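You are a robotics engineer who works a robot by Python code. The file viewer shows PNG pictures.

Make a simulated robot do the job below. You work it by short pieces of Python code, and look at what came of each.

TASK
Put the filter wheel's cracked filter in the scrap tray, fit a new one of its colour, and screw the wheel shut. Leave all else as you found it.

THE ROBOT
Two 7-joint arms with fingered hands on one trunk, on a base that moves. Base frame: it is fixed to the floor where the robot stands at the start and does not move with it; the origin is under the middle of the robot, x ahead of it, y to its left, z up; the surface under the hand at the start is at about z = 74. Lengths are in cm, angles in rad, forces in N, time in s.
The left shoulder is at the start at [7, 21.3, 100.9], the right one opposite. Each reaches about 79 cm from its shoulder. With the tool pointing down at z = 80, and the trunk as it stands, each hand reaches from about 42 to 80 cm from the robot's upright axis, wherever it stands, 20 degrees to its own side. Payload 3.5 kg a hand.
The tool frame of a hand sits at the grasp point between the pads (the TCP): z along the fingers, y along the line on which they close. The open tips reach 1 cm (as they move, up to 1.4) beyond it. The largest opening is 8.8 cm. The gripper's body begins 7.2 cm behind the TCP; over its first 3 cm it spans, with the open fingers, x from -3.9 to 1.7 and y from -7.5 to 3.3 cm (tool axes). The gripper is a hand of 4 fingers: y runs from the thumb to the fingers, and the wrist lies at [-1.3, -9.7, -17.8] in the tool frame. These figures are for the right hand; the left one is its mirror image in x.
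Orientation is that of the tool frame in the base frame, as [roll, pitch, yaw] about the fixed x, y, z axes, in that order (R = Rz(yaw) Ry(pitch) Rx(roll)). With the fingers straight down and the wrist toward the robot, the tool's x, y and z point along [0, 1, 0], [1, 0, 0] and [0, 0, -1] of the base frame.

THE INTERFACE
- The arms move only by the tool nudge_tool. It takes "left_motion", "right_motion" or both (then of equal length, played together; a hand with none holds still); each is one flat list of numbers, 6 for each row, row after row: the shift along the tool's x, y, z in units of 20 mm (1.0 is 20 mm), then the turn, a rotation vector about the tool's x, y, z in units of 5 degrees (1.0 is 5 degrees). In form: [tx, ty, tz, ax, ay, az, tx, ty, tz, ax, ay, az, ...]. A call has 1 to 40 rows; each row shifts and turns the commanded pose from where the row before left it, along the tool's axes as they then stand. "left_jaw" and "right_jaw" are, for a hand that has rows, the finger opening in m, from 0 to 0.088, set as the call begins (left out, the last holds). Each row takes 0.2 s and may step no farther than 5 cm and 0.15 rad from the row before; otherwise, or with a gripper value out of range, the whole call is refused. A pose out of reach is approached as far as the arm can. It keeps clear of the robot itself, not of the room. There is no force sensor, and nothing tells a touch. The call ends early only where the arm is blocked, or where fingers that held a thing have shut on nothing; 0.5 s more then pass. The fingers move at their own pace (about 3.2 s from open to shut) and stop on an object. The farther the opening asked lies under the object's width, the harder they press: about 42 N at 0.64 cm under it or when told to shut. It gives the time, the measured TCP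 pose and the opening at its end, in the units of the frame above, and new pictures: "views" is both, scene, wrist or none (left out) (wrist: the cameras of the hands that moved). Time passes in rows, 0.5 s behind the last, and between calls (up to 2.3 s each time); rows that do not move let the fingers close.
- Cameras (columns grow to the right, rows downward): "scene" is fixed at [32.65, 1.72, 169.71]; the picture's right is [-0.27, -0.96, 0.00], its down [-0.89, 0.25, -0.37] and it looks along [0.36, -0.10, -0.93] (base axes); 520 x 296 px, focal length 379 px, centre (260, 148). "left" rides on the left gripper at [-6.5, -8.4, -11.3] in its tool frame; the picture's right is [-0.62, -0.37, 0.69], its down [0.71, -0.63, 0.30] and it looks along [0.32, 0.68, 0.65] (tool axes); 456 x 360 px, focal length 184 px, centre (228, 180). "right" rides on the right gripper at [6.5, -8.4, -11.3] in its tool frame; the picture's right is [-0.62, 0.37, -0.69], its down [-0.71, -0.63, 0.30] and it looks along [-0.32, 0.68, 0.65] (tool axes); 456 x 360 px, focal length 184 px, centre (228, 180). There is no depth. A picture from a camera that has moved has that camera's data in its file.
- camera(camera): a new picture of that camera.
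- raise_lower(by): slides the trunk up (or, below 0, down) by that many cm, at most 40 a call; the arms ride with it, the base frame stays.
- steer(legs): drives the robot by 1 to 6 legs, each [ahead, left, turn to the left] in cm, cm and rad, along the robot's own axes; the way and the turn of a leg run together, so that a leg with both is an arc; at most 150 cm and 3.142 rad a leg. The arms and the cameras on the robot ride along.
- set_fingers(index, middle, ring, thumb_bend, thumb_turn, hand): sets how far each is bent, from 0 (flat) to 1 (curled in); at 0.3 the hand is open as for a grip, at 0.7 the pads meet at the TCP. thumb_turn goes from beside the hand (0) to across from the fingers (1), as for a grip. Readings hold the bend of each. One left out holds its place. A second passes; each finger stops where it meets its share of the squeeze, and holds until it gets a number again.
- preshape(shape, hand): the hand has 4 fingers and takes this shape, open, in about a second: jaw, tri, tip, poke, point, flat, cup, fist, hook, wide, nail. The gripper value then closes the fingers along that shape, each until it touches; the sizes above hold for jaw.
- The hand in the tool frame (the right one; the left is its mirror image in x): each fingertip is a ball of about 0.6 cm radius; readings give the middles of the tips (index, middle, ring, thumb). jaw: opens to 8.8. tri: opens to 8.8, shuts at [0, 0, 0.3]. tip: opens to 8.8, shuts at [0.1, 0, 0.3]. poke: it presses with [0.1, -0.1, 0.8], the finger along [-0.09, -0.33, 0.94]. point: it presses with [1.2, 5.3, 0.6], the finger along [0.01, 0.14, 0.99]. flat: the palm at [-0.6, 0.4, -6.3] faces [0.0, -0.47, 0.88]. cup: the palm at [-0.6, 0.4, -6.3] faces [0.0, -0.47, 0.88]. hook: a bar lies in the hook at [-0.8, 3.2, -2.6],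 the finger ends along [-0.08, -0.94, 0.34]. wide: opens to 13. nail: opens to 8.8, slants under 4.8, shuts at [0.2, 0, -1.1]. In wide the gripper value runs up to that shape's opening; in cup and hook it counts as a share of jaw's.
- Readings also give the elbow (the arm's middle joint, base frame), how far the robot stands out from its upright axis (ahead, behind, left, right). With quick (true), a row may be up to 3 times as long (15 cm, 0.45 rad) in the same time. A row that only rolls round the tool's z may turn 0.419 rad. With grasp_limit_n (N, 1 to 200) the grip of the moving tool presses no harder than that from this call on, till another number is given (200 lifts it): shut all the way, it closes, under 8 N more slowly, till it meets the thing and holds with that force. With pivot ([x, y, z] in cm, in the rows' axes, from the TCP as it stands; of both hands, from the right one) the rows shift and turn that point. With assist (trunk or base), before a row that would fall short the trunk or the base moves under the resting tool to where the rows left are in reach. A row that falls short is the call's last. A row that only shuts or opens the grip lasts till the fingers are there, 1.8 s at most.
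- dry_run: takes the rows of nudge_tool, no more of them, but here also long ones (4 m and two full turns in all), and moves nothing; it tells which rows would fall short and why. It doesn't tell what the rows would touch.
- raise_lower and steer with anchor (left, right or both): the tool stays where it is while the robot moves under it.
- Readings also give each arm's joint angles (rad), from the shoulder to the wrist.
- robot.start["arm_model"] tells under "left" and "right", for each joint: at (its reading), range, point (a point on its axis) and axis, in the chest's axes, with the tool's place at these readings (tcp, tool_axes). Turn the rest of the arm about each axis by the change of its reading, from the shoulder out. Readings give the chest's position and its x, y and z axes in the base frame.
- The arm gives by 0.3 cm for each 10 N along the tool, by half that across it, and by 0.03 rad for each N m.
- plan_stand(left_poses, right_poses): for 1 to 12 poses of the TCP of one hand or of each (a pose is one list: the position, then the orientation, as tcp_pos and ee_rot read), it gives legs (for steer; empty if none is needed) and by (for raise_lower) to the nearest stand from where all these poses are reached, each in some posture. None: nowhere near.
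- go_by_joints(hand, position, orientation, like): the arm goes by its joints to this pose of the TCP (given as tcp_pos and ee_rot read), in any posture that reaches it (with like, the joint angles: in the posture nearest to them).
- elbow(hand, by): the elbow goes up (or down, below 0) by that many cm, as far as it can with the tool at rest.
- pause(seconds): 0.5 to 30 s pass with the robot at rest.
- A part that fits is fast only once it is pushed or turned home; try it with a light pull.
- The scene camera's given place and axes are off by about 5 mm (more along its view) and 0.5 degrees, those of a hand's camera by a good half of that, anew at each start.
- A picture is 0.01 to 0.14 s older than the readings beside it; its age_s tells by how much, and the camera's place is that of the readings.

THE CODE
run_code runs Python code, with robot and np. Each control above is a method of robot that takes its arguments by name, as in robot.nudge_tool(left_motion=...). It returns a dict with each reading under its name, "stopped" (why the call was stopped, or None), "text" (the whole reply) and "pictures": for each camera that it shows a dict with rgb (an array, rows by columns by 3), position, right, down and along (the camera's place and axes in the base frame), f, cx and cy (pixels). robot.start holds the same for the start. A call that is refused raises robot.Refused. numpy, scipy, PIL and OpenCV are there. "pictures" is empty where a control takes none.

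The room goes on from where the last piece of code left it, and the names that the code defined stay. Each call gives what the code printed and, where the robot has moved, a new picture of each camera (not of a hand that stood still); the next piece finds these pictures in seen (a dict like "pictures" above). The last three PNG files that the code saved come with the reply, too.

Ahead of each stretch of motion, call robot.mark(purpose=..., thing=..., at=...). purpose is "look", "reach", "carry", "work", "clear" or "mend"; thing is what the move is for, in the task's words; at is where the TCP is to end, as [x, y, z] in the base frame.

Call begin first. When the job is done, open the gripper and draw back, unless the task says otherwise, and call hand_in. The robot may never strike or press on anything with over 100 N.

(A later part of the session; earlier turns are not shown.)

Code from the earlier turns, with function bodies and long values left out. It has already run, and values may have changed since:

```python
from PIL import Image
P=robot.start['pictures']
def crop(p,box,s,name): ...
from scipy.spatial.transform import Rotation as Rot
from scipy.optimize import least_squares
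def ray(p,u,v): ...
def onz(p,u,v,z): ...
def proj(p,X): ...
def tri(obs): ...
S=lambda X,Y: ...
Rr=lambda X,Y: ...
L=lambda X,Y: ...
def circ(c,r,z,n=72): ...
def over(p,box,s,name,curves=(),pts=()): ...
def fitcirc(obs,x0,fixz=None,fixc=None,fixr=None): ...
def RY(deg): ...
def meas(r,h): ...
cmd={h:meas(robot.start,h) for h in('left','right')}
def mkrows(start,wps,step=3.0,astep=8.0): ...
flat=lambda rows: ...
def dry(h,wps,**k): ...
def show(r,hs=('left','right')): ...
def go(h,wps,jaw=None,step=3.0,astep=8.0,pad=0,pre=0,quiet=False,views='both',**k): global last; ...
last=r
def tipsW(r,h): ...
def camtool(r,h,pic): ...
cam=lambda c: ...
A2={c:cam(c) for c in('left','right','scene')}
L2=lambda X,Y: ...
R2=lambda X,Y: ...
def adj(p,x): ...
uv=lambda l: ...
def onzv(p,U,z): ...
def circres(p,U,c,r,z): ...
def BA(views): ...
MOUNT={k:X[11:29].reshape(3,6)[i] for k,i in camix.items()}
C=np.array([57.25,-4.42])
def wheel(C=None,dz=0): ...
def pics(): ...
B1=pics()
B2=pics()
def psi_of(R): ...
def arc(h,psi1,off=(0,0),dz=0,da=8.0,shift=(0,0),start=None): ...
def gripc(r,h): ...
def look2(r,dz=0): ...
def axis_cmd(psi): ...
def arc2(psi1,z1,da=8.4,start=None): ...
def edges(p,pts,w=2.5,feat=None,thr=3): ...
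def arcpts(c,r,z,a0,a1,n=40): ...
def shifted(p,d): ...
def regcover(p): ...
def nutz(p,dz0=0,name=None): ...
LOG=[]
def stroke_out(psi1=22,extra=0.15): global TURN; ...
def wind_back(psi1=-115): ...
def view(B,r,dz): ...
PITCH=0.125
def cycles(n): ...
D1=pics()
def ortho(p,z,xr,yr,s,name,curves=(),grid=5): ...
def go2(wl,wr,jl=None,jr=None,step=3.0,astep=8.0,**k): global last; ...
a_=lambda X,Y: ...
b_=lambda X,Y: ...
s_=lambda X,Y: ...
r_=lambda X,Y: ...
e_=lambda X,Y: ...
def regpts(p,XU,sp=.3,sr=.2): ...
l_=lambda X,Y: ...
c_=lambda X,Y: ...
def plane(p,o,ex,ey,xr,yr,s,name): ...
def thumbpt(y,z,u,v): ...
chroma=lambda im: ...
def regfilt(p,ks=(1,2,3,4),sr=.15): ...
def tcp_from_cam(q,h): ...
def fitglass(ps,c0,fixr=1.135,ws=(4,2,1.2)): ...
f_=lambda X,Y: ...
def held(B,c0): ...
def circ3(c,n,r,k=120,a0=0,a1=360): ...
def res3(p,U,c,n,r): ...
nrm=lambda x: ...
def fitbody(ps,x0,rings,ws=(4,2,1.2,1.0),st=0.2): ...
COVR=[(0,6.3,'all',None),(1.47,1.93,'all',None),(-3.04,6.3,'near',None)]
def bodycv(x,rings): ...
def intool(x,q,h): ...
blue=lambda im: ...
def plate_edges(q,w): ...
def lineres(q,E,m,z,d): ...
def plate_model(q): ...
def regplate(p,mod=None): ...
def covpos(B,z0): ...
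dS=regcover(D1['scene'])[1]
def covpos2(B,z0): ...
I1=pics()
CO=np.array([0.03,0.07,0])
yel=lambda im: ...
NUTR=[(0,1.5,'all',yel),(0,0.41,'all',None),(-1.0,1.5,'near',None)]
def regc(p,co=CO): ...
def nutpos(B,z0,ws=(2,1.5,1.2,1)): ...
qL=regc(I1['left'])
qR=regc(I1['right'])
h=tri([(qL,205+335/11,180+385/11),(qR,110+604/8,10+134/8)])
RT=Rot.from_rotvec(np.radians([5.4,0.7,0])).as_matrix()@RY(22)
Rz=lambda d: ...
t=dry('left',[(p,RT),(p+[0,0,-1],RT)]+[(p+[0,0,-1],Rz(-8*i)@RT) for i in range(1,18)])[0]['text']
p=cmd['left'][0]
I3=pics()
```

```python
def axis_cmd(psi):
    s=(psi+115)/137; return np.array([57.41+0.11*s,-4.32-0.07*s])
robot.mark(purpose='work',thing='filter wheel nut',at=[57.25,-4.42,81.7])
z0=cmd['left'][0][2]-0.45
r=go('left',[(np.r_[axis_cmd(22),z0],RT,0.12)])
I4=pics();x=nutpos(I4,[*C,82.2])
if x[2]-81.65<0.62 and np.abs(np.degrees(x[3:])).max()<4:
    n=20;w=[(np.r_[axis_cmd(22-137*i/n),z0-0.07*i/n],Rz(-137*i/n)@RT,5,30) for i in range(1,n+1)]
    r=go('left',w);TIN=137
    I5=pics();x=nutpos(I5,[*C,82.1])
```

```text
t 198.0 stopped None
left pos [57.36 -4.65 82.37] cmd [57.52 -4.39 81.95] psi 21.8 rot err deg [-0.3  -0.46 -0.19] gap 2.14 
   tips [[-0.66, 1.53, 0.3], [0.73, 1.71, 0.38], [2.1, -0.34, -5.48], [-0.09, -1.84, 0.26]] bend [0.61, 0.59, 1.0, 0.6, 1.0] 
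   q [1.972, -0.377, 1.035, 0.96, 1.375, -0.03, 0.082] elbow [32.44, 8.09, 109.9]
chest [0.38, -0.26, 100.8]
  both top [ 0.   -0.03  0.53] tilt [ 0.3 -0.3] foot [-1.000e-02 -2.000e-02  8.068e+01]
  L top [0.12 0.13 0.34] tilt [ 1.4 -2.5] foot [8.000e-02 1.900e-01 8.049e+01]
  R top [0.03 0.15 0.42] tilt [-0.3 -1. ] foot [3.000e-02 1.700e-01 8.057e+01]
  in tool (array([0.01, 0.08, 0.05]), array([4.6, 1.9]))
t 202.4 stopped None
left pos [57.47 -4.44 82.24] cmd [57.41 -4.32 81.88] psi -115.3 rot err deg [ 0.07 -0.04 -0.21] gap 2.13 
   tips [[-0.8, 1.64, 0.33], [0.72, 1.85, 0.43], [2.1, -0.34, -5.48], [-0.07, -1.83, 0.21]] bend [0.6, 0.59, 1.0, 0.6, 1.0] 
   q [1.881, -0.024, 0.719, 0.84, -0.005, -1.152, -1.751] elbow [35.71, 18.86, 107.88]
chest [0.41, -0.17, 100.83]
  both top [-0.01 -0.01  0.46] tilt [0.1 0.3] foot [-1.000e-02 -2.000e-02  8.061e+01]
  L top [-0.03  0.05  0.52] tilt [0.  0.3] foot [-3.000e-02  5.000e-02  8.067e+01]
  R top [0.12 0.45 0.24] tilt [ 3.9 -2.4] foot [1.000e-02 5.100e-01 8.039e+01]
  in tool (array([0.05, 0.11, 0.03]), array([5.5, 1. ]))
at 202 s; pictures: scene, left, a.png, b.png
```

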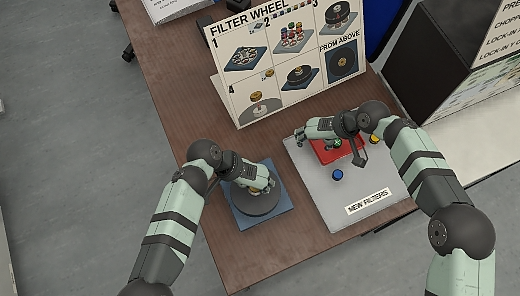

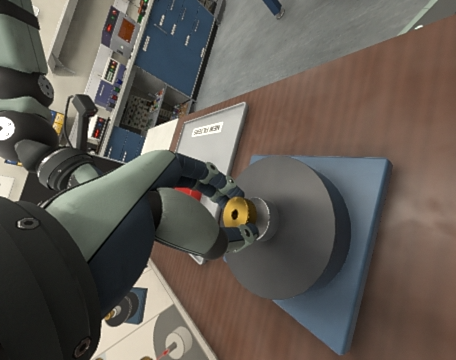

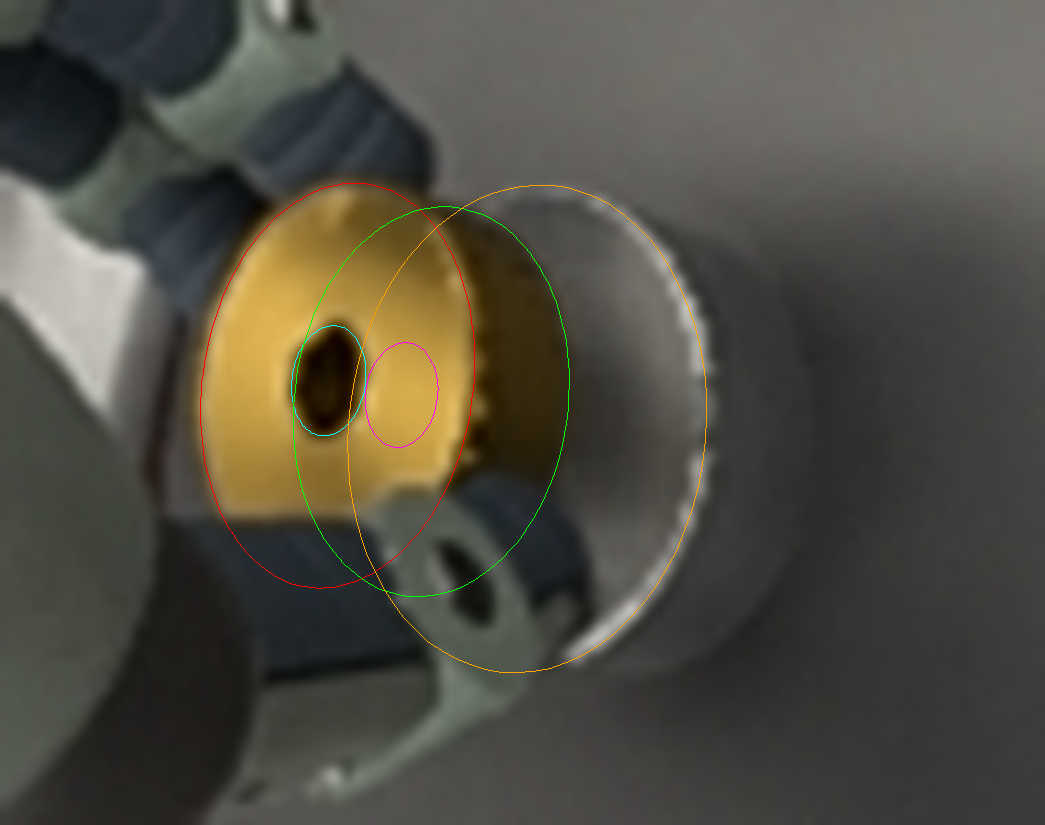

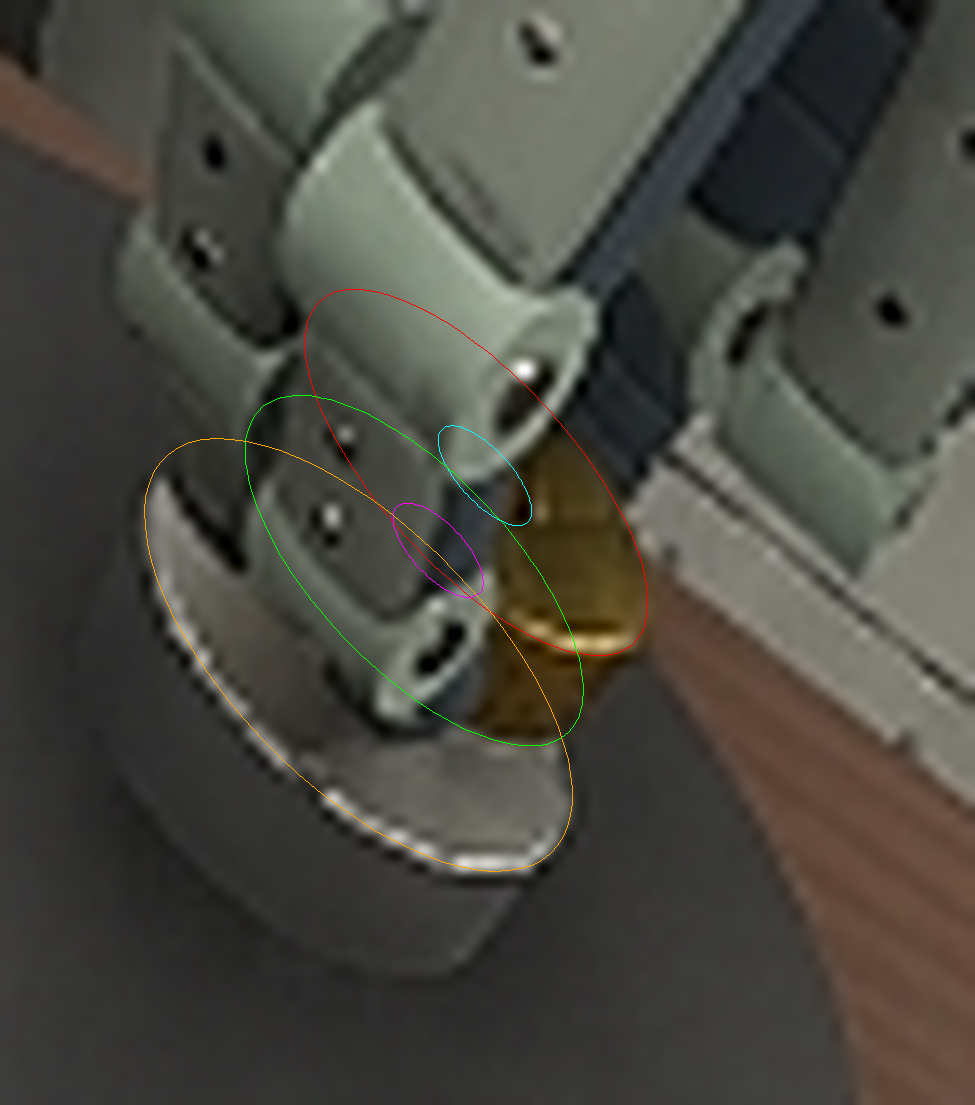

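```python
LOG2=[]
def nutm(B,dz):
    qL=regc(B['left']);qR=regc(B['right']);x=fitbody([qL,qR],[*C,81.65+dz,0,0],NUTR,ws=(1.5,1.2,1))
    v=qR['position'][:2]-C;az=np.degrees(np.arctan2(v[1],v[0]));h=x[2]
    for w in(1.5,1):
        E=edges(qR,circ(C,.41,h,40),w,thr=8)
        h=least_squares(lambda y:circres(qR,E,C,.41,y[0]),[h],loss='soft_l1',f_scale=.3).x[0] if len(E) else np.nan
    cv=bodycv(x,NUTR)+[circ(C+CO[:2],1.93,80.14)]
    over(qL,(205,180,300,255),11,'a.png',cv);over(qR,(140,5,215,90),13,'b.png',cv)
    return x,round(float(h-81.65),3),intool(x,qL,'left')[0]
H0=0.51
def wind_fwd(psi1=22):
    e=max(0,H0-PITCH*TIN/360);p,R=cmd['left'];psi0=-115 if TIN==137 else psi_of(R);dr=Rot.from_matrix(RY(psi0).T@R).as_rotvec()
    n=int(np.ceil((psi1-psi0)/8.2));z1=81.58+e;w=[]
    for i in range(1,n+1):
        s=i/n;ps=psi0+(psi1-psi0)*s;w.append((np.r_[axis_cmd(ps),p[2]+(z1-p[2])*min(1,3*s)],RY(ps)@Rot.from_rotvec(dr*(1-s)).as_matrix(),5,30))
    r=go('left',w,jaw=4.2,pre=1,quiet=True);B=pics();x,h,it=nutm(B,e);LOG2.append((TIN,'open',x,h,B,r))
    print('open',round(TIN),'exp',round(e,3),'nut',(x[:3]-np.r_[C,81.65]).round(2),'hole',h,'tilt',np.degrees(x[3:]).round(1),'in tool',it,r['stopped']);return r,x,h
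def stroke_in(psi1=-115,press=0.08,da=8.4,**k):
    global TIN
    p,R=cmd['left'];d=psi_of(R)-psi1
    r=go('left',arc2(psi1,p[2]-PITCH*d/360-press,da=da),jaw=0,pre=1,quiet=True,**k);TIN+=d;e=max(0,H0-PITCH*TIN/360)
    B=pics();x,h,it=nutm(B,e);LOG2.append((TIN,'end',x,h,B,r))
    print('end ',round(TIN),'exp',round(e,3),'nut',(x[:3]-np.r_[C,81.65]).round(2),'psi',round(psi_of(meas(r,'left')[1]),1),'gap',r['left_finger_gap'],'tips x',np.array(r['left_fingertips'])[[0,1,3],0],'in tool',it,r['stopped']);return r,x
r,x,h=wind_fwd()
if abs(x[2]-81.65-0.46)<0.08 and np.abs(np.degrees(x[3:])).max()<3:
    r,x=stroke_in(grasp_limit_n=20);r,x,h=wind_fwd()
```

```text
open 137 exp 0.462 nut [-0.03 -0.1   0.53] hole 0.517 tilt [-0.6 -0.2] in tool [-0.04 -0.07 -0.08] None
end  274 exp 0.415 nut [-0.01  0.07  0.47] psi -115.3 gap 1.89 tips x [-0.78  0.78 -0.05] in tool [ 0.08 -0.01 -0.05] None
open 274 exp 0.415 nut [-0.02 -0.06  0.45] hole 0.44 tilt [-0.4 -0.3] in tool [-0.07  0.13 -0.04] None
at 218 s; pictures: scene, left, a.png, b.png
```

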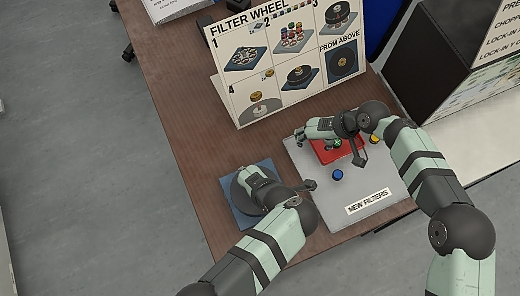

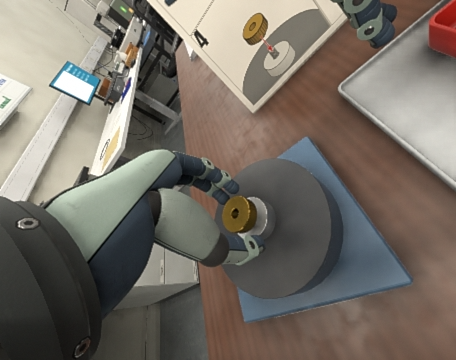

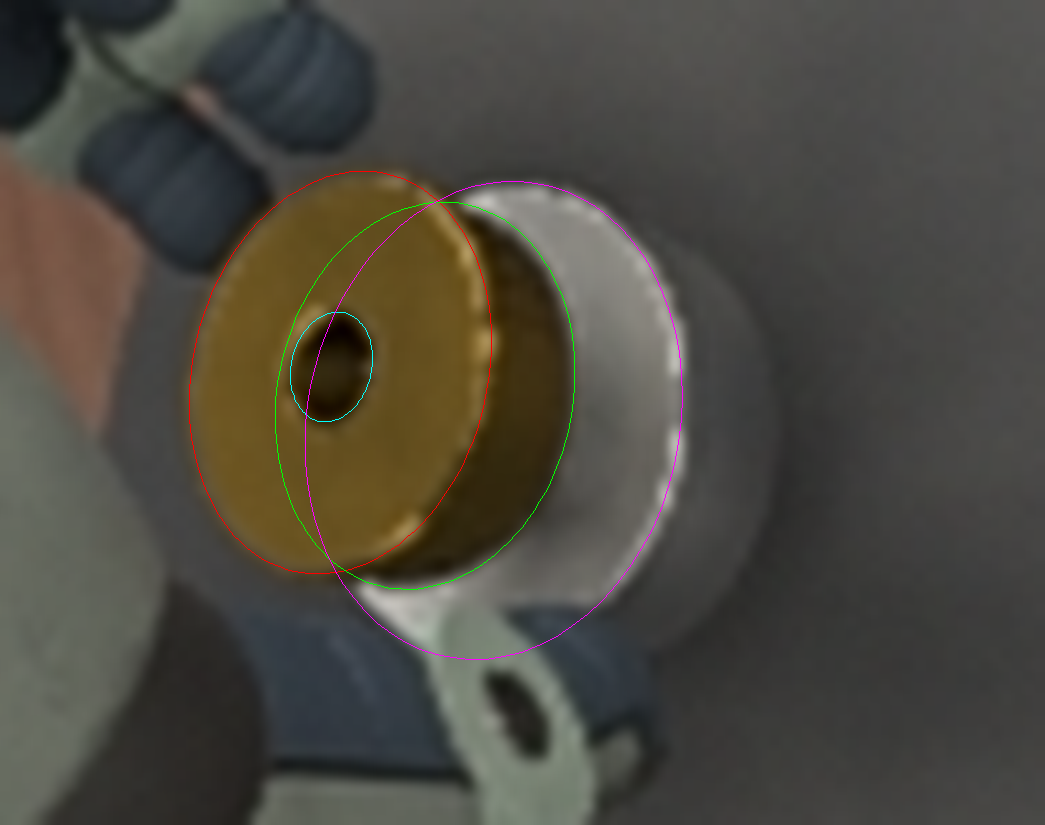

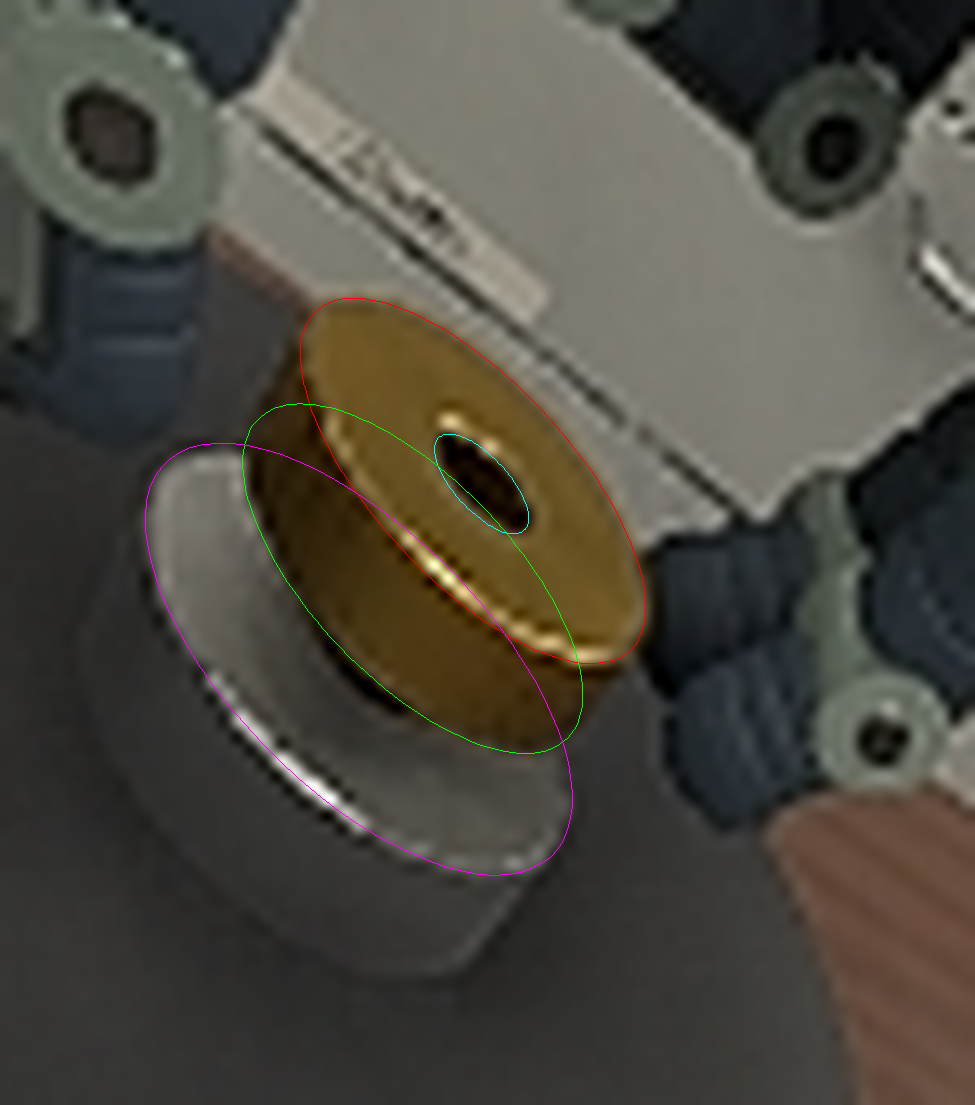

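```python
H0=0.535
for i in range(6):
    r,x=stroke_in()
    if r['stopped']:break
    r,x,h=wind_fwd()
    if r['stopped'] or abs(h-(H0-PITCH*TIN/360))>0.06:break
```

```text
end  411 exp 0.392 nut [-0.02 -0.02  0.36] psi -115.3 gap 2.03 tips x [-0.71  0.8   0.  ] in tool [0.03 0.09 0.02] None
open 411 exp 0.392 nut [-0.02 -0.07  0.4 ] hole 0.38 tilt [-0.4 -0.4] in tool [-0.07  0.01 -0.  ] None
end  548 exp 0.345 nut [-0.01 -0.    0.32] psi -115.4 gap 2.05 tips x [-0.74  0.82  0.04] in tool [0.06 0.07 0.04] None
open 548 exp 0.345 nut [-0.02 -0.07  0.36] hole 0.335 tilt [-0.8 -0.7] in tool [-0.13  0.1  -0.15] None
end  685 exp 0.297 nut [ 0.01 -0.05  0.23] psi -115.2 gap 2.09 tips x [-0.66  0.79  0.15] in tool [-0.04  0.13 -0.06] None
open 685 exp 0.297 nut [-0.04 -0.07  0.31] hole 0.29 tilt [-1.  -0.9] in tool [-0.04  0.05 -0.  ] None
end  822 exp 0.25 nut [-0.01 -0.03  0.21] psi -115.0 gap 2.05 tips x [-0.71  0.79  0.01] in tool [-0.03  0.13 -0.06] None
open 822 exp 0.25 nut [-0.01 -0.09  0.28] hole 0.25 tilt [-0.8 -0.6] in tool [-0.28  0.02 -0.17] None
end  959 exp 0.202 nut [-0.04 -0.02  0.17] psi -115.5 gap 1.92 tips x [-0.74  0.69 -0.04] in tool [-0.17 -0.02 -0.15] None
open 959 exp 0.202 nut [-0.03 -0.08  0.21] hole 0.201 tilt [-1.1 -0.7] in tool [-0.02 -0.1  -0.27] None
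end  1096 exp 0.154 nut [-0.04 -0.02  0.11] psi -115.3 gap 2.09 tips x [-0.7   0.65  0.03] in tool [ 0.03  0.06 -0.24] None
open 1096 exp 0.154 nut [-0.02 -0.08  0.17] hole 0.158 tilt [-0.7 -0.4] in tool [-0.02 -0.02 -0.33] None
at 279 s; pictures: scene, left, a.png, b.png
```

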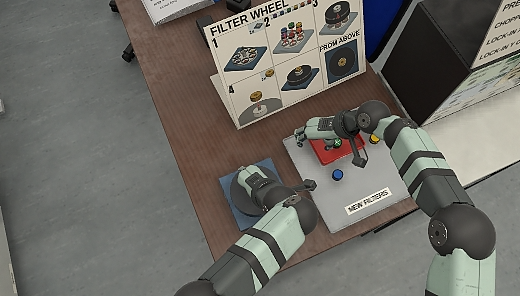

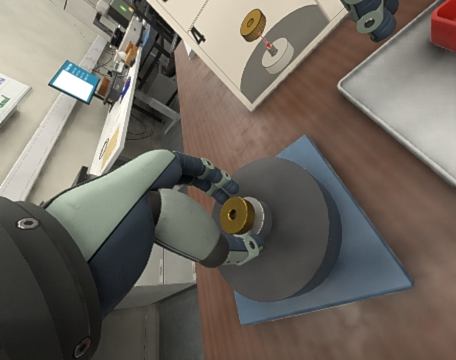

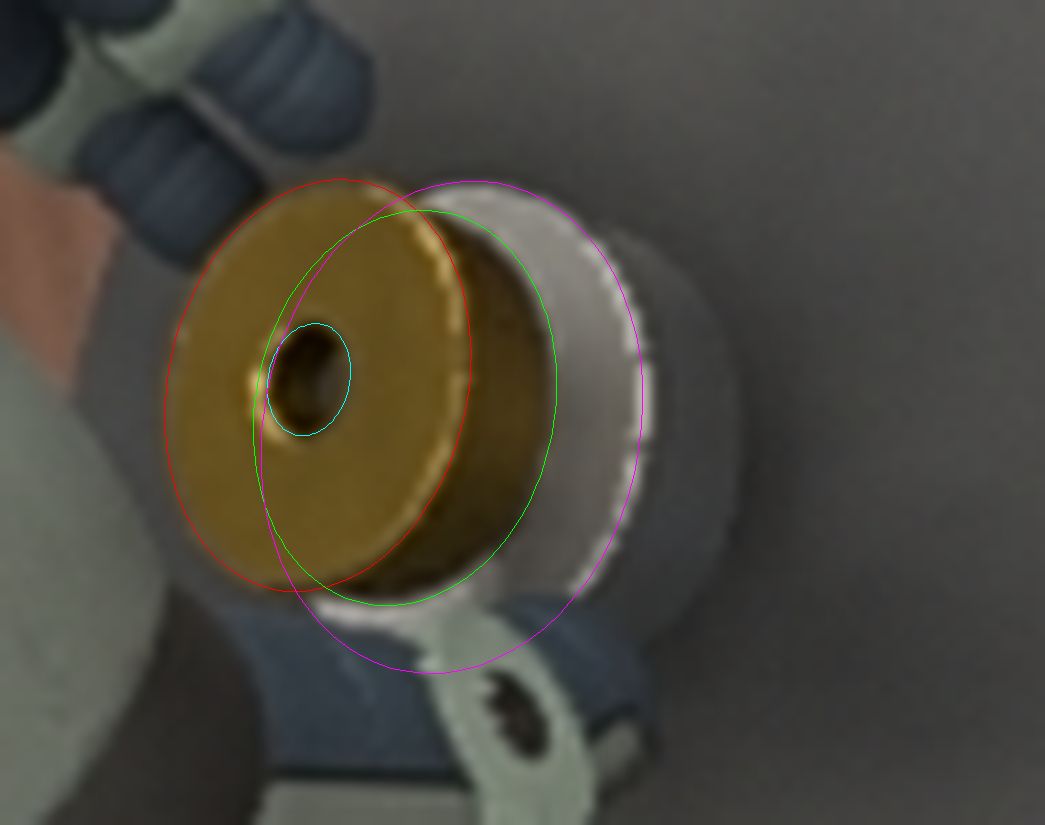

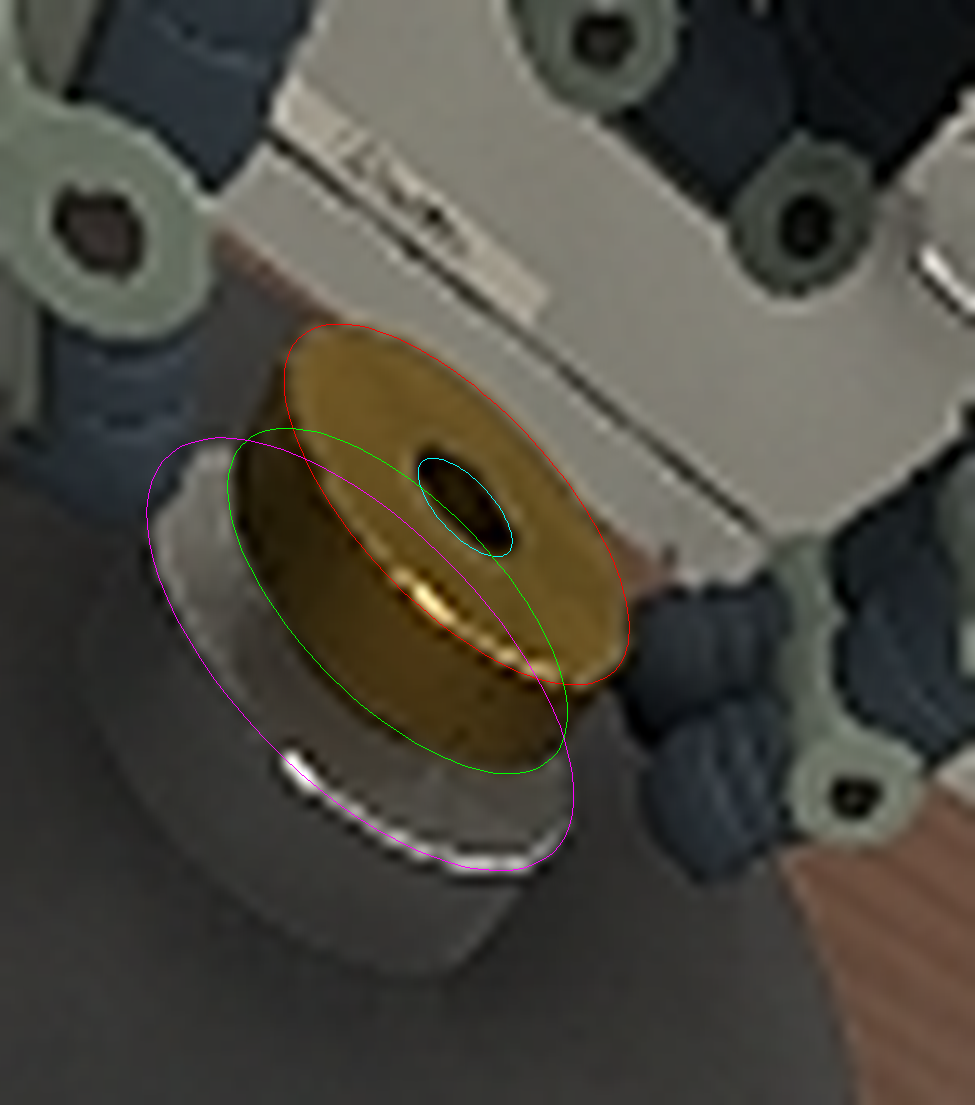

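```python
show(last,('left',));print(robot.dry_run(left_motion=[0]*6)['text'],(cmd['left'][0]+np.array(last['left_fingertips'])@cmd['left'][1].T).round(2),last['trunk travel left (down, up)'])
ZB=0.25
def wind_fwd(psi1=22):
    e=max(0,H0-PITCH*TIN/360)
    r=go('left',arc2(psi1,81.58+ZB+e,da=8.2),jaw=4.2,pre=1,quiet=True);B=pics();x,h,it=nutm(B,e);LOG2.append((TIN,'open',x,h,B,r))
    print('open',round(TIN),'exp',round(e,3),'nut',(x[:3]-np.r_[C,81.65]).round(2),'hole',h,'tilt',np.degrees(x[3:]).round(1),'in tool',it,r['stopped']);return r,x,h,it
def stroke_in(psi1=-115,lift=0,press=0.0,da=8.4,close=True,**k):
    global TIN
    p,R=cmd['left'];d=psi_of(R)-psi1;w=[];pre=1 if close else 0
    if abs(lift)>0.12: p=p+[0,0,lift];w=[(p,R)]*6;pre=0
    w+=arc2(psi1,p[2]-PITCH*d/360-press,da=da,start=(p,R))
    r=go('left',w,jaw=0,pre=pre,quiet=True,**k);TIN+=d;e=max(0,H0-PITCH*TIN/360)
    B=pics();x,h,it=nutm(B,e);LOG2.append((TIN,'end',x,h,B,r))
    print('end ',round(TIN),'exp',round(e,3),'nut',(x[:3]-np.r_[C,81.65]).round(2),'hole',h,'psi',round(psi_of(meas(r,'left')[1]),1),'gap',r['left_finger_gap'],'tips x',np.array(r['left_fingertips'])[[0,1,3],0],'in tool',it,r['stopped']);return r,x
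r,x=stroke_in(lift=0.27);r,x,h,it=wind_fwd()
if not r['stopped'] and abs(h-(H0-PITCH*TIN/360))<0.03:
    r,x=stroke_in(lift=-it[2]);r,x,h,it=wind_fwd()
```

```text
t 279.4 stopped None
left pos [57.44 -4.48 81.59] cmd [57.52 -4.39 81.73] psi 21.7 rot err deg [-0.16 -0.22 -0.27] gap 4.25 
   tips [[-0.64, 2.76, 0.31], [0.75, 2.74, 0.36], [2.11, -0.55, -4.68], [-0.01, -2.8, 0.2]] bend [0.51, 0.51, 0.95, 0.5, 1.0] 
   q [1.99, -0.288, 1.042, 1.107, 1.286, -0.005, 0.19] elbow [32.66, 10.28, 110.76]
chest [0.5, -0.11, 100.96]
every row is in reach
left fingertips at the last pose, as now bent (base frame): [[60.2, -4.1, 81.3], [59.6, -2.7, 81.3], [56.0, -2.8, 86.2], [54.8, -5.5, 81.3]] [[60.32 -3.95 81.42]
 [59.78 -2.67 81.37]
 [56.22 -2.64 86.41]
 [54.93 -5.45 81.53]] [-57.2, 26.8]
end  1233 exp 0.107 nut [-0.01 -0.01  0.06] hole -0.028 psi -115.2 gap 2.04 tips x [-0.71  0.81 -0.03] in tool [ 0.05  0.04 -0.02] None
open 1233 exp 0.107 nut [ 0.   -0.04  0.09] hole 0.097 tilt [-0.6 -1.1] in tool [-0.03 -0.12 -0.13] None
end  1370 exp 0.059 nut [-0.02 -0.02  0.01] hole -0.041 psi -115.6 gap 1.99 tips x [-0.87  0.57 -0.13] in tool [-0.1  -0.04  0.05] None
open 1370 exp 0.059 nut [-0.02 -0.08  0.09] hole 0.046 tilt [-0.8 -0.1] in tool [-0.01 -0.03 -0.05] None
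at 300 s; pictures: scene, a.png, b.png
```

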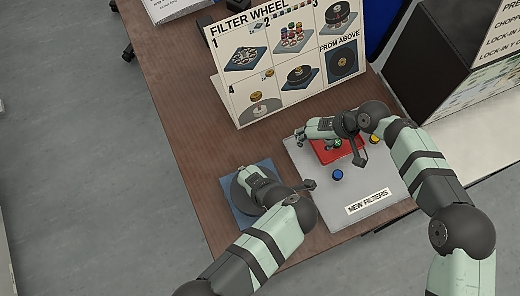

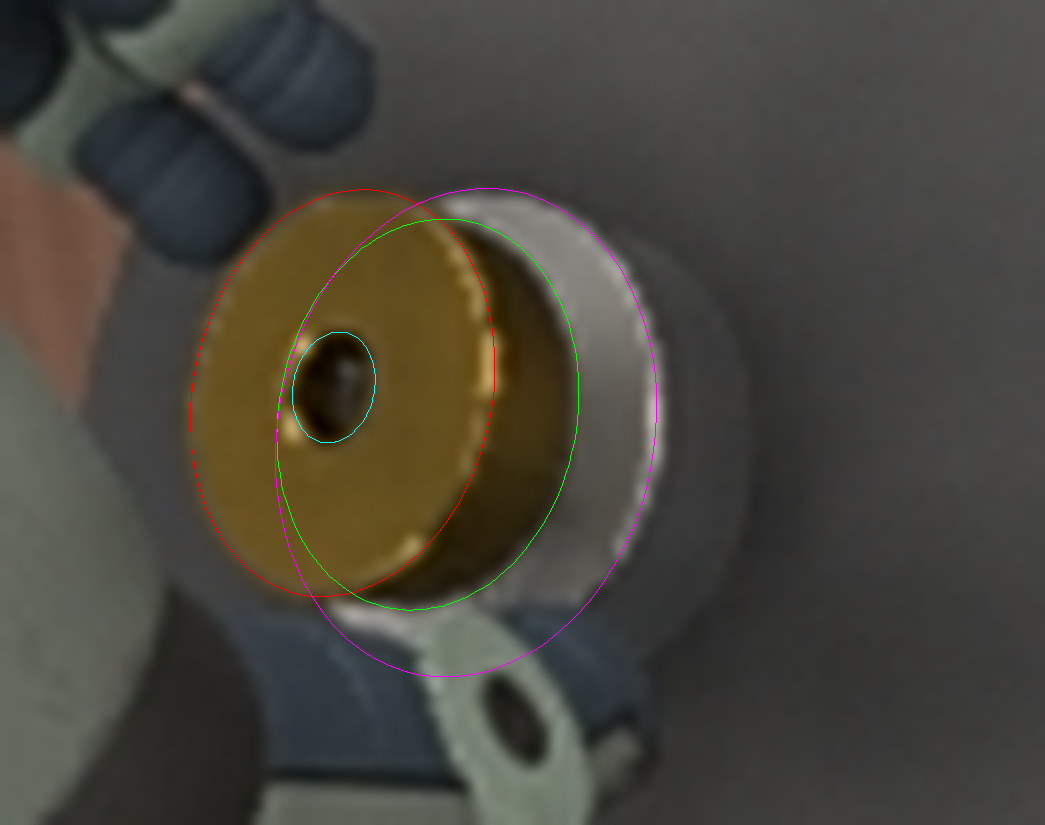

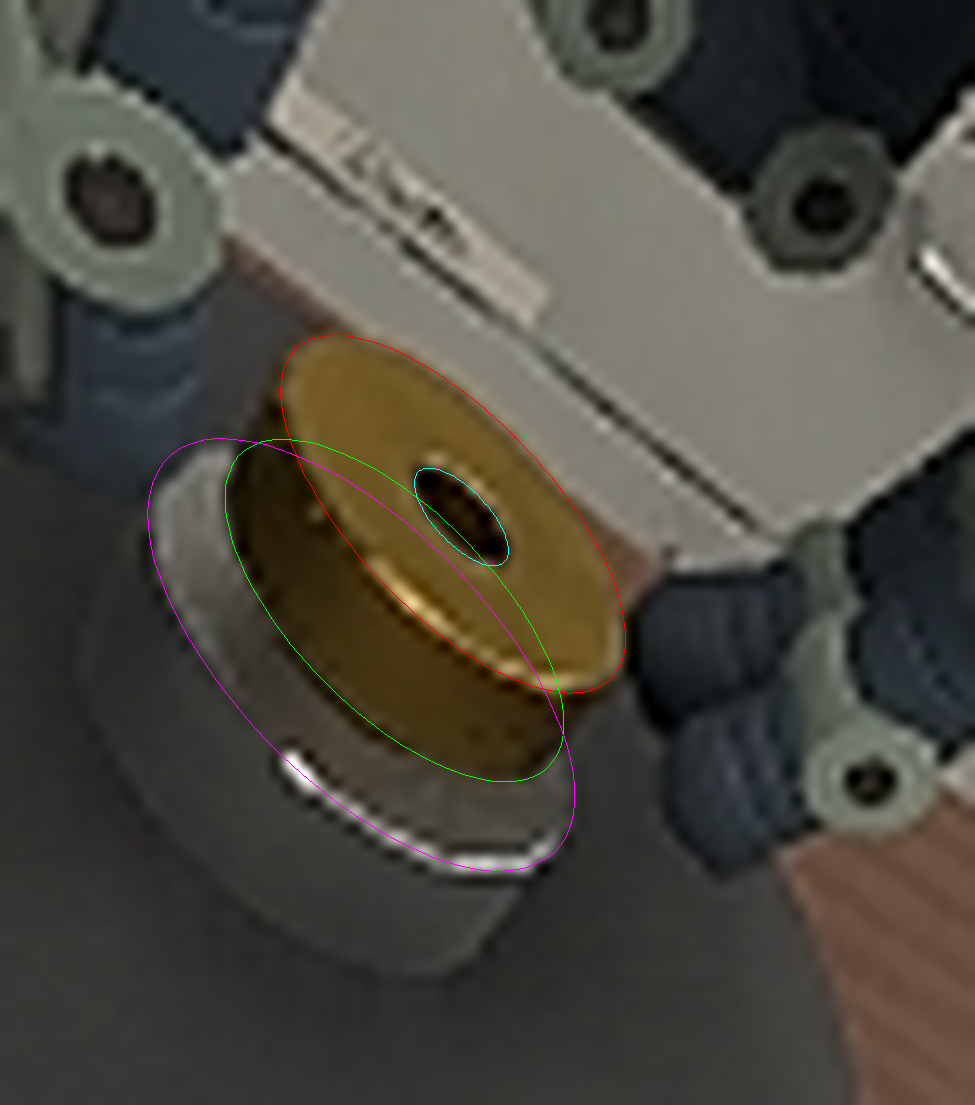

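```python
def plate_rot(B):
    q=shifted(B['scene'],dS);Es=[e for e in plate_edges(q,2.5) if len(e[3])>3]
    pts=[(onzv(q,E,z)[:,:2]-C,m) for i,m,z,E in Es]
    f=lambda y:np.concatenate([(P_-y[:2])@(Rz(y[2])[:2,:2]@m)-y[3] for P_,m in pts]+[[(y[3]-7.35)*3]])
    return least_squares(f,[0,0,0,7.35],loss='cauchy',f_scale=.05).x[:3].round(2)
print('ref',plate_rot(D1),plate_rot(LOG2[-1][4]))
def dx(r): T=np.array(r['left_fingertips']);return round((T[0,0]+T[1,0])/2-T[3,0],2)
print([dx(l[5]) for l in LOG2 if l[1]=='end'])
for k,ps in enumerate((-23,-53,-83,-113)):
    r,x=stroke_in(ps,close=(k==0),da=7.6);pr_=plate_rot(LOG2[-1][4]);lag=psi_of(meas(r,'left')[1])-ps
    print('    dx',dx(r),'lag',round(lag,2),'plate',pr_)
    if r['stopped'] or dx(r)>0.25 or abs(pr_[2]-plate_rot(D1)[2])>1.5 or lag>0.5:break
```

```text
ref [0.02 0.03 0.04] [-0.02  0.02 -0.  ]
[np.float64(0.05), np.float64(0.05), np.float64(-0.0), np.float64(-0.08), np.float64(0.03), np.float64(0.01), np.float64(-0.05), np.float64(0.08), np.float64(-0.02)]
end  1415 exp 0.044 nut [0.01 0.01 0.02] hole 0.028 psi -23.3 gap 2.07 tips x [-0.7   0.81 -0.15] in tool [ 0.   -0.   -0.05] None
    dx 0.21 lag -0.31 plate [0.01 0.01 0.15]
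end  1445 exp 0.033 nut [-0.  0. -0.] hole 0.03 psi -53.3 gap 2.04 tips x [-0.7   0.76  0.03] in tool [ 0.07  0.02 -0.05] None
    dx 0.0 lag -0.33 plate [ 0.02  0.   -0.1 ]
end  1475 exp 0.023 nut [-0.01  0.01 -0.03] hole 0.039 psi -83.1 gap 2.02 tips x [-0.7   0.81  0.03] in tool [ 0.03  0.03 -0.04] None
    dx 0.03 lag -0.13 plate [ 0.02  0.   -0.03]
end  1505 exp 0.012 nut [ 0.01 -0.02 -0.07] hole -0.263 psi -112.7 gap 2.02 tips x [-0.82  0.85 -0.35] in tool [ 0.03  0.11 -0.01] None
    dx 0.36 lag 0.31 plate [0.05 0.03 0.07]
at 306 s; pictures: scene, left, a.png, b.png
```

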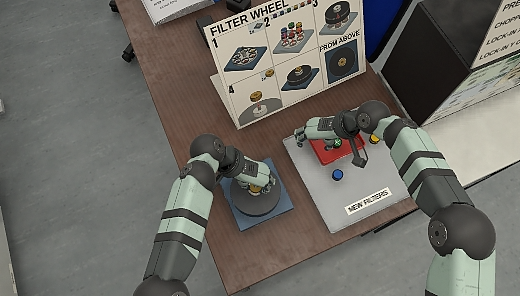

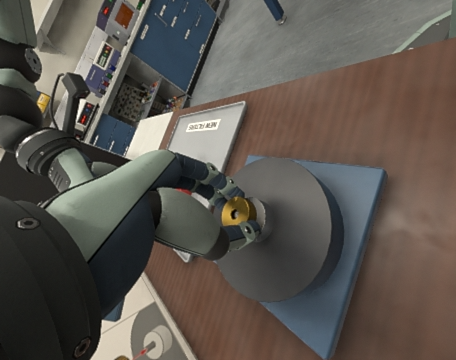

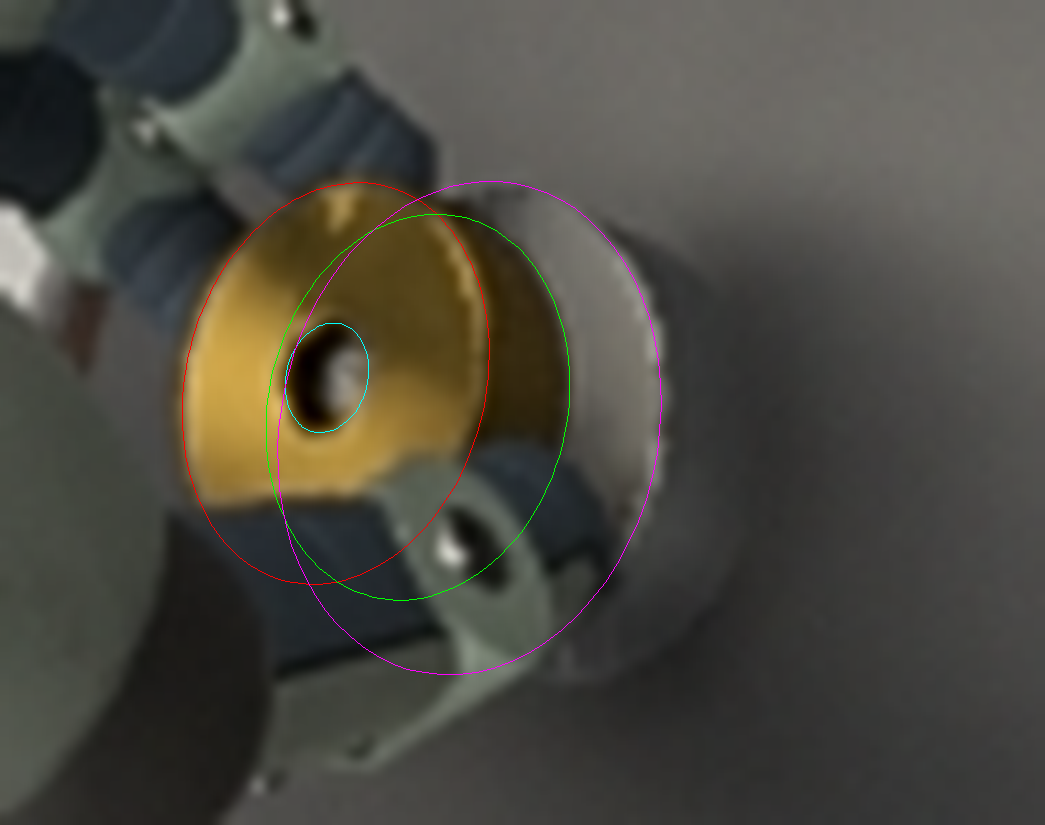

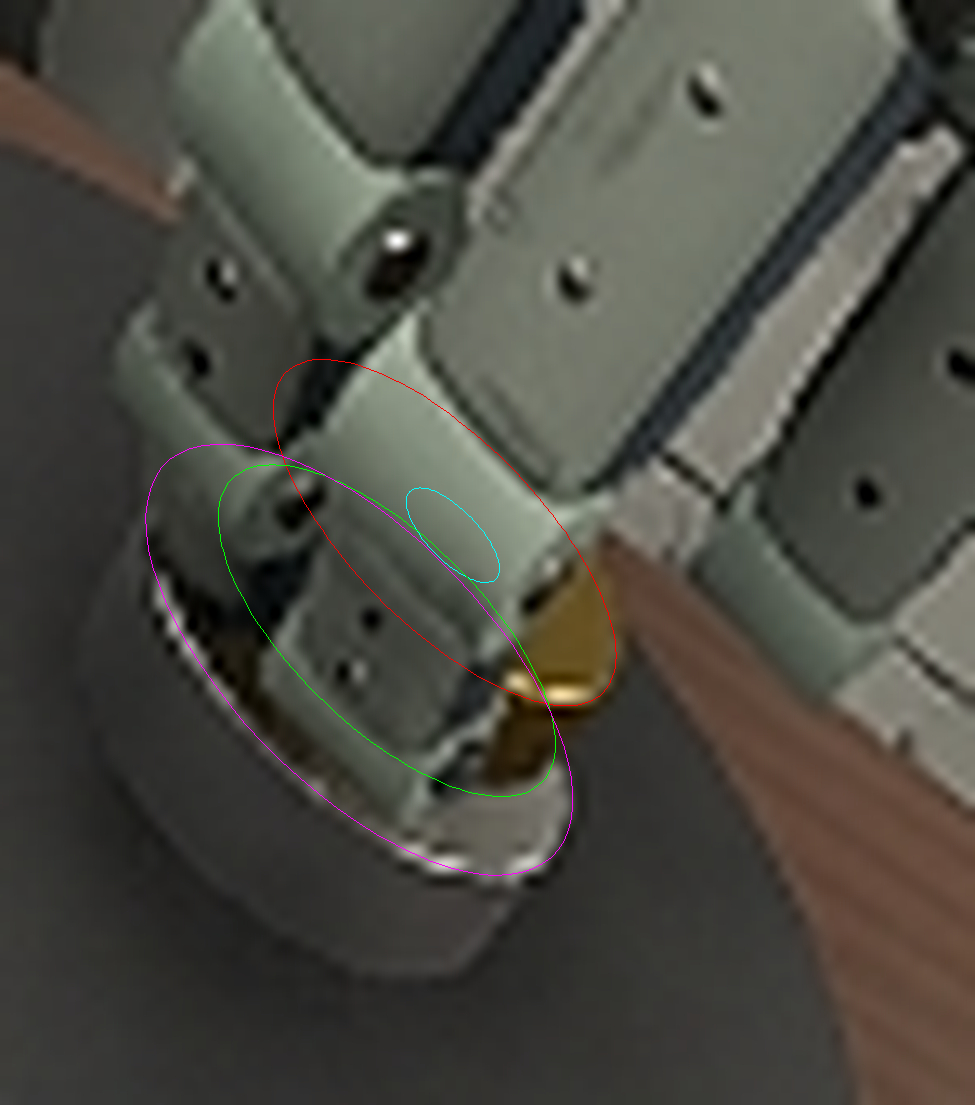

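```python
r,x=stroke_in(-120,close=False,da=2.4);print('dx',dx(r),'lag',round(psi_of(meas(r,'left')[1])+120,2),'plate',plate_rot(LOG2[-1][4]))
for n,B,co in[('start',B1,0),('start grip',B2,0),('now',LOG2[-1][4],CO),('prev',LOG2[-2][4],CO)]:
    q=regc(B['left'],co);y=fitbody([q],[*C,81.65,0,0],NUTR,ws=(1.5,1.2,1))
    E=edges(q,circ(C,1.5,y[2],80),1.5,feat=yel);print(n,(y[:3]-np.r_[C,81.65]).round(3),least_squares(lambda z:circres(q,E,C,1.5,z[0]),[81.65],loss='cauchy',f_scale=.3).x-81.65)
```

```text
end  1512 exp 0.01 nut [-0.02  0.   -0.01] hole -0.058 psi -119.7 gap 2.06 tips x [-0.8   0.72  0.15] in tool [-0.25  0.16 -0.03] None
dx -0.19 lag 0.26 plate [0.03 0.03 0.14]
start [ 0.02  -0.022 -0.037] [-0.01217949]
start grip [-0.014 -0.    -0.004] [0.01016126]
now [-0.018 -0.041 -0.057] [0.00195825]
prev [-0.012  0.046  0.006] [-0.02485579]
at 308 s; pictures: scene, left, a.png, b.png
```

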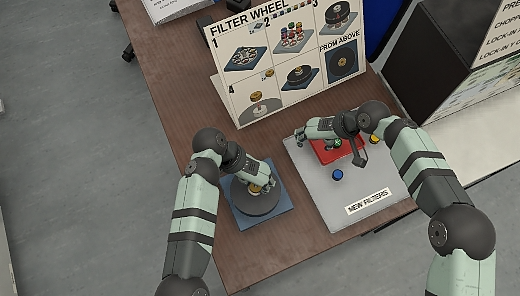

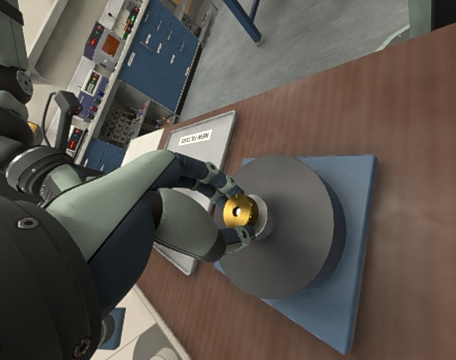

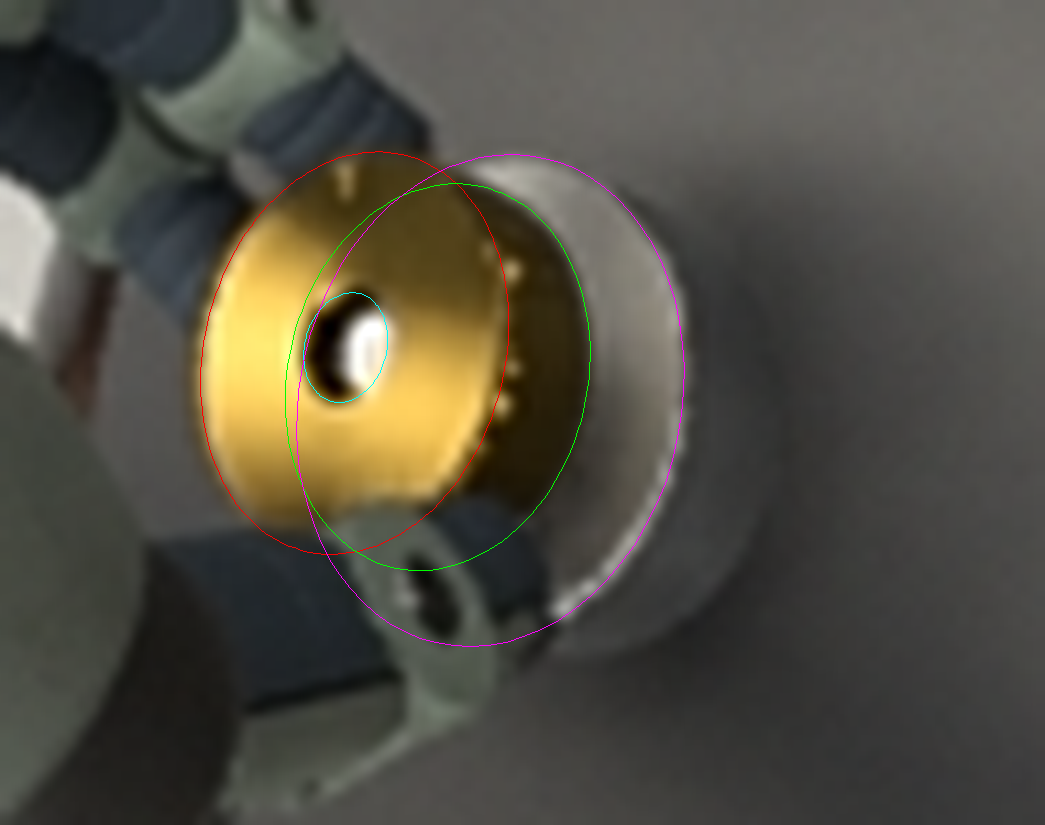

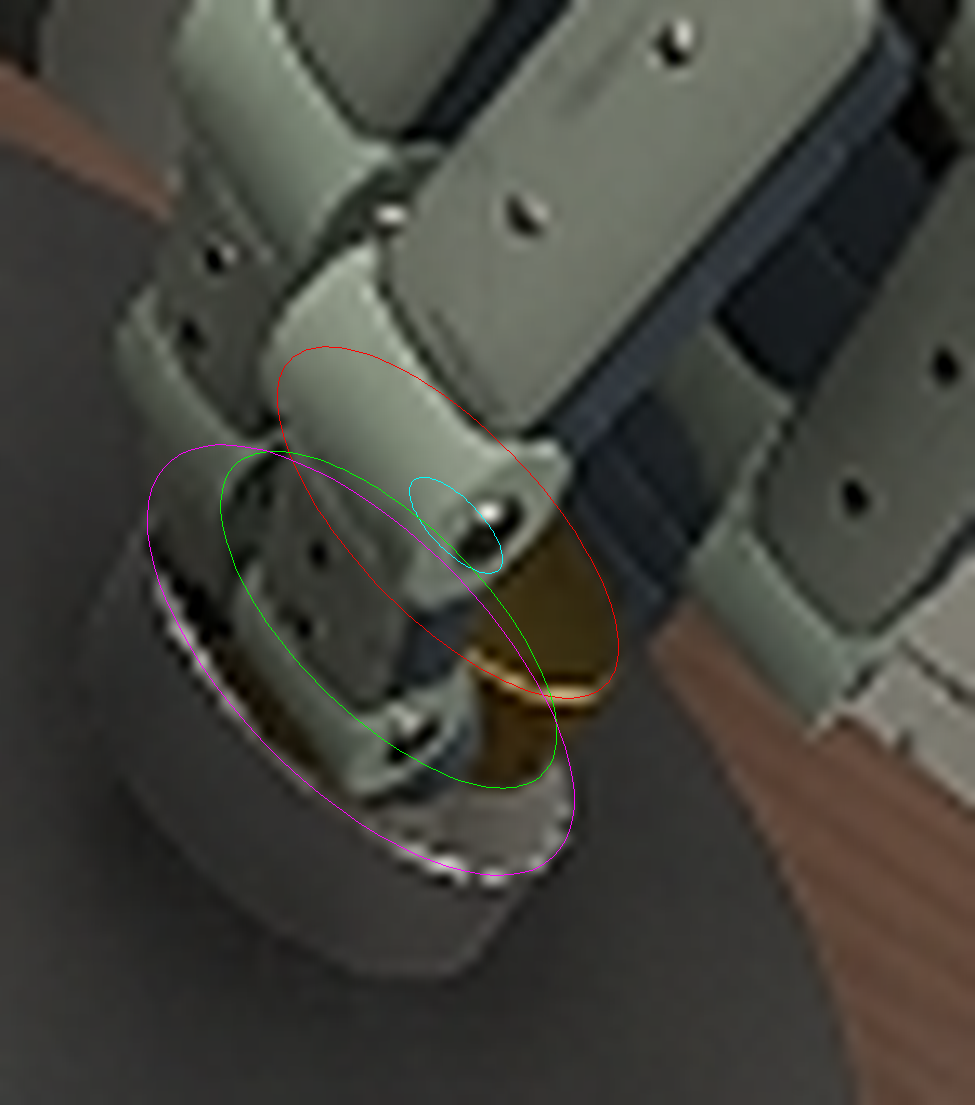

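```python
robot.mark(purpose='clear',thing='filter wheel nut',at=[51,15,91])
p,R=cmd['left']
r=go('left',[(p+[0,0,3.2],RY(-114),1.1)],jaw=5.0,pre=1,quiet=True)
J1=pics();x,h,it=nutm(J1,0);print((x[:3]-np.r_[C,81.65]).round(3),h,np.degrees(x[3:]).round(1))
for n,pp,co in[('start',adj(A2['left'],MOUNT['left']),0),('now',J1['left'],CO)]:
    q=regc(pp,co);E=edges(q,circ(C,1.5,81.65,80),1.5,feat=yel);print(n,least_squares(lambda z:circres(q,E,C,1.5,z[0]),[81.65],loss='cauchy',f_scale=.3).x-81.65)
r=go2([([51,15,91],RY(-35),2.5)],[([52,-22,90],RY(20),1.5)],jl=8.0,jr=8.0)
J2=pics()
crop(J2['scene'],(200,90,440,250),5,'a.png')
crop(J1['right'],(140,5,215,90),11,'b.png')
d=np.abs(np.asarray(J2['scene']['rgb']).astype(float)-np.asarray(P['scene']['rgb']).astype(float)).max(2)
Image.fromarray(np.clip(d*3,0,255).astype(np.uint8)).resize((1040,592)).save('c.png')
```

```text
[ 0.005  0.001 -0.008] 0.028 [-0.1  0.3]
start [-0.06585407]
now [-0.02257732]
t 313.3 stopped None
left pos [50.83 15.03 90.97] cmd [51. 15. 91.] psi -35.1 rot err deg [-0.1  -0.04 -0.11] gap 7.89 
   tips [[-0.76, 4.55, 0.34], [0.76, 4.65, 0.27], [2.16, -0.59, -4.67], [-0.01, -4.65, 0.19]] bend [0.33, 0.34, 0.95, 0.34, 0.98] 
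   q [2.436, 0.744, 0.883, 1.951, 0.723, -0.187, -0.902] elbow [23.4, 39.49, 117.49]
right pos [ 51.79 -22.05  89.96] cmd [ 52. -22.  90.] psi 20.1 rot err deg [-0.07  0.01  0.07] gap 8.0 
   tips [[0.81, 4.59, 0.35], [-0.66, 4.56, 0.32], [-2.06, -0.61, -4.64], [-0.04, -4.55, 0.21]] bend [0.33, 0.34, 0.95, 0.33, 0.98] 
   q [2.768, 0.234, -0.045, 1.991, -0.117, -0.188, -0.483] elbow [20.06, -28.14, 126.48]
chest [0.41, -0.11, 101.05]
at 313 s; pictures: scene, right, left, a.png, b.png, c.png
```

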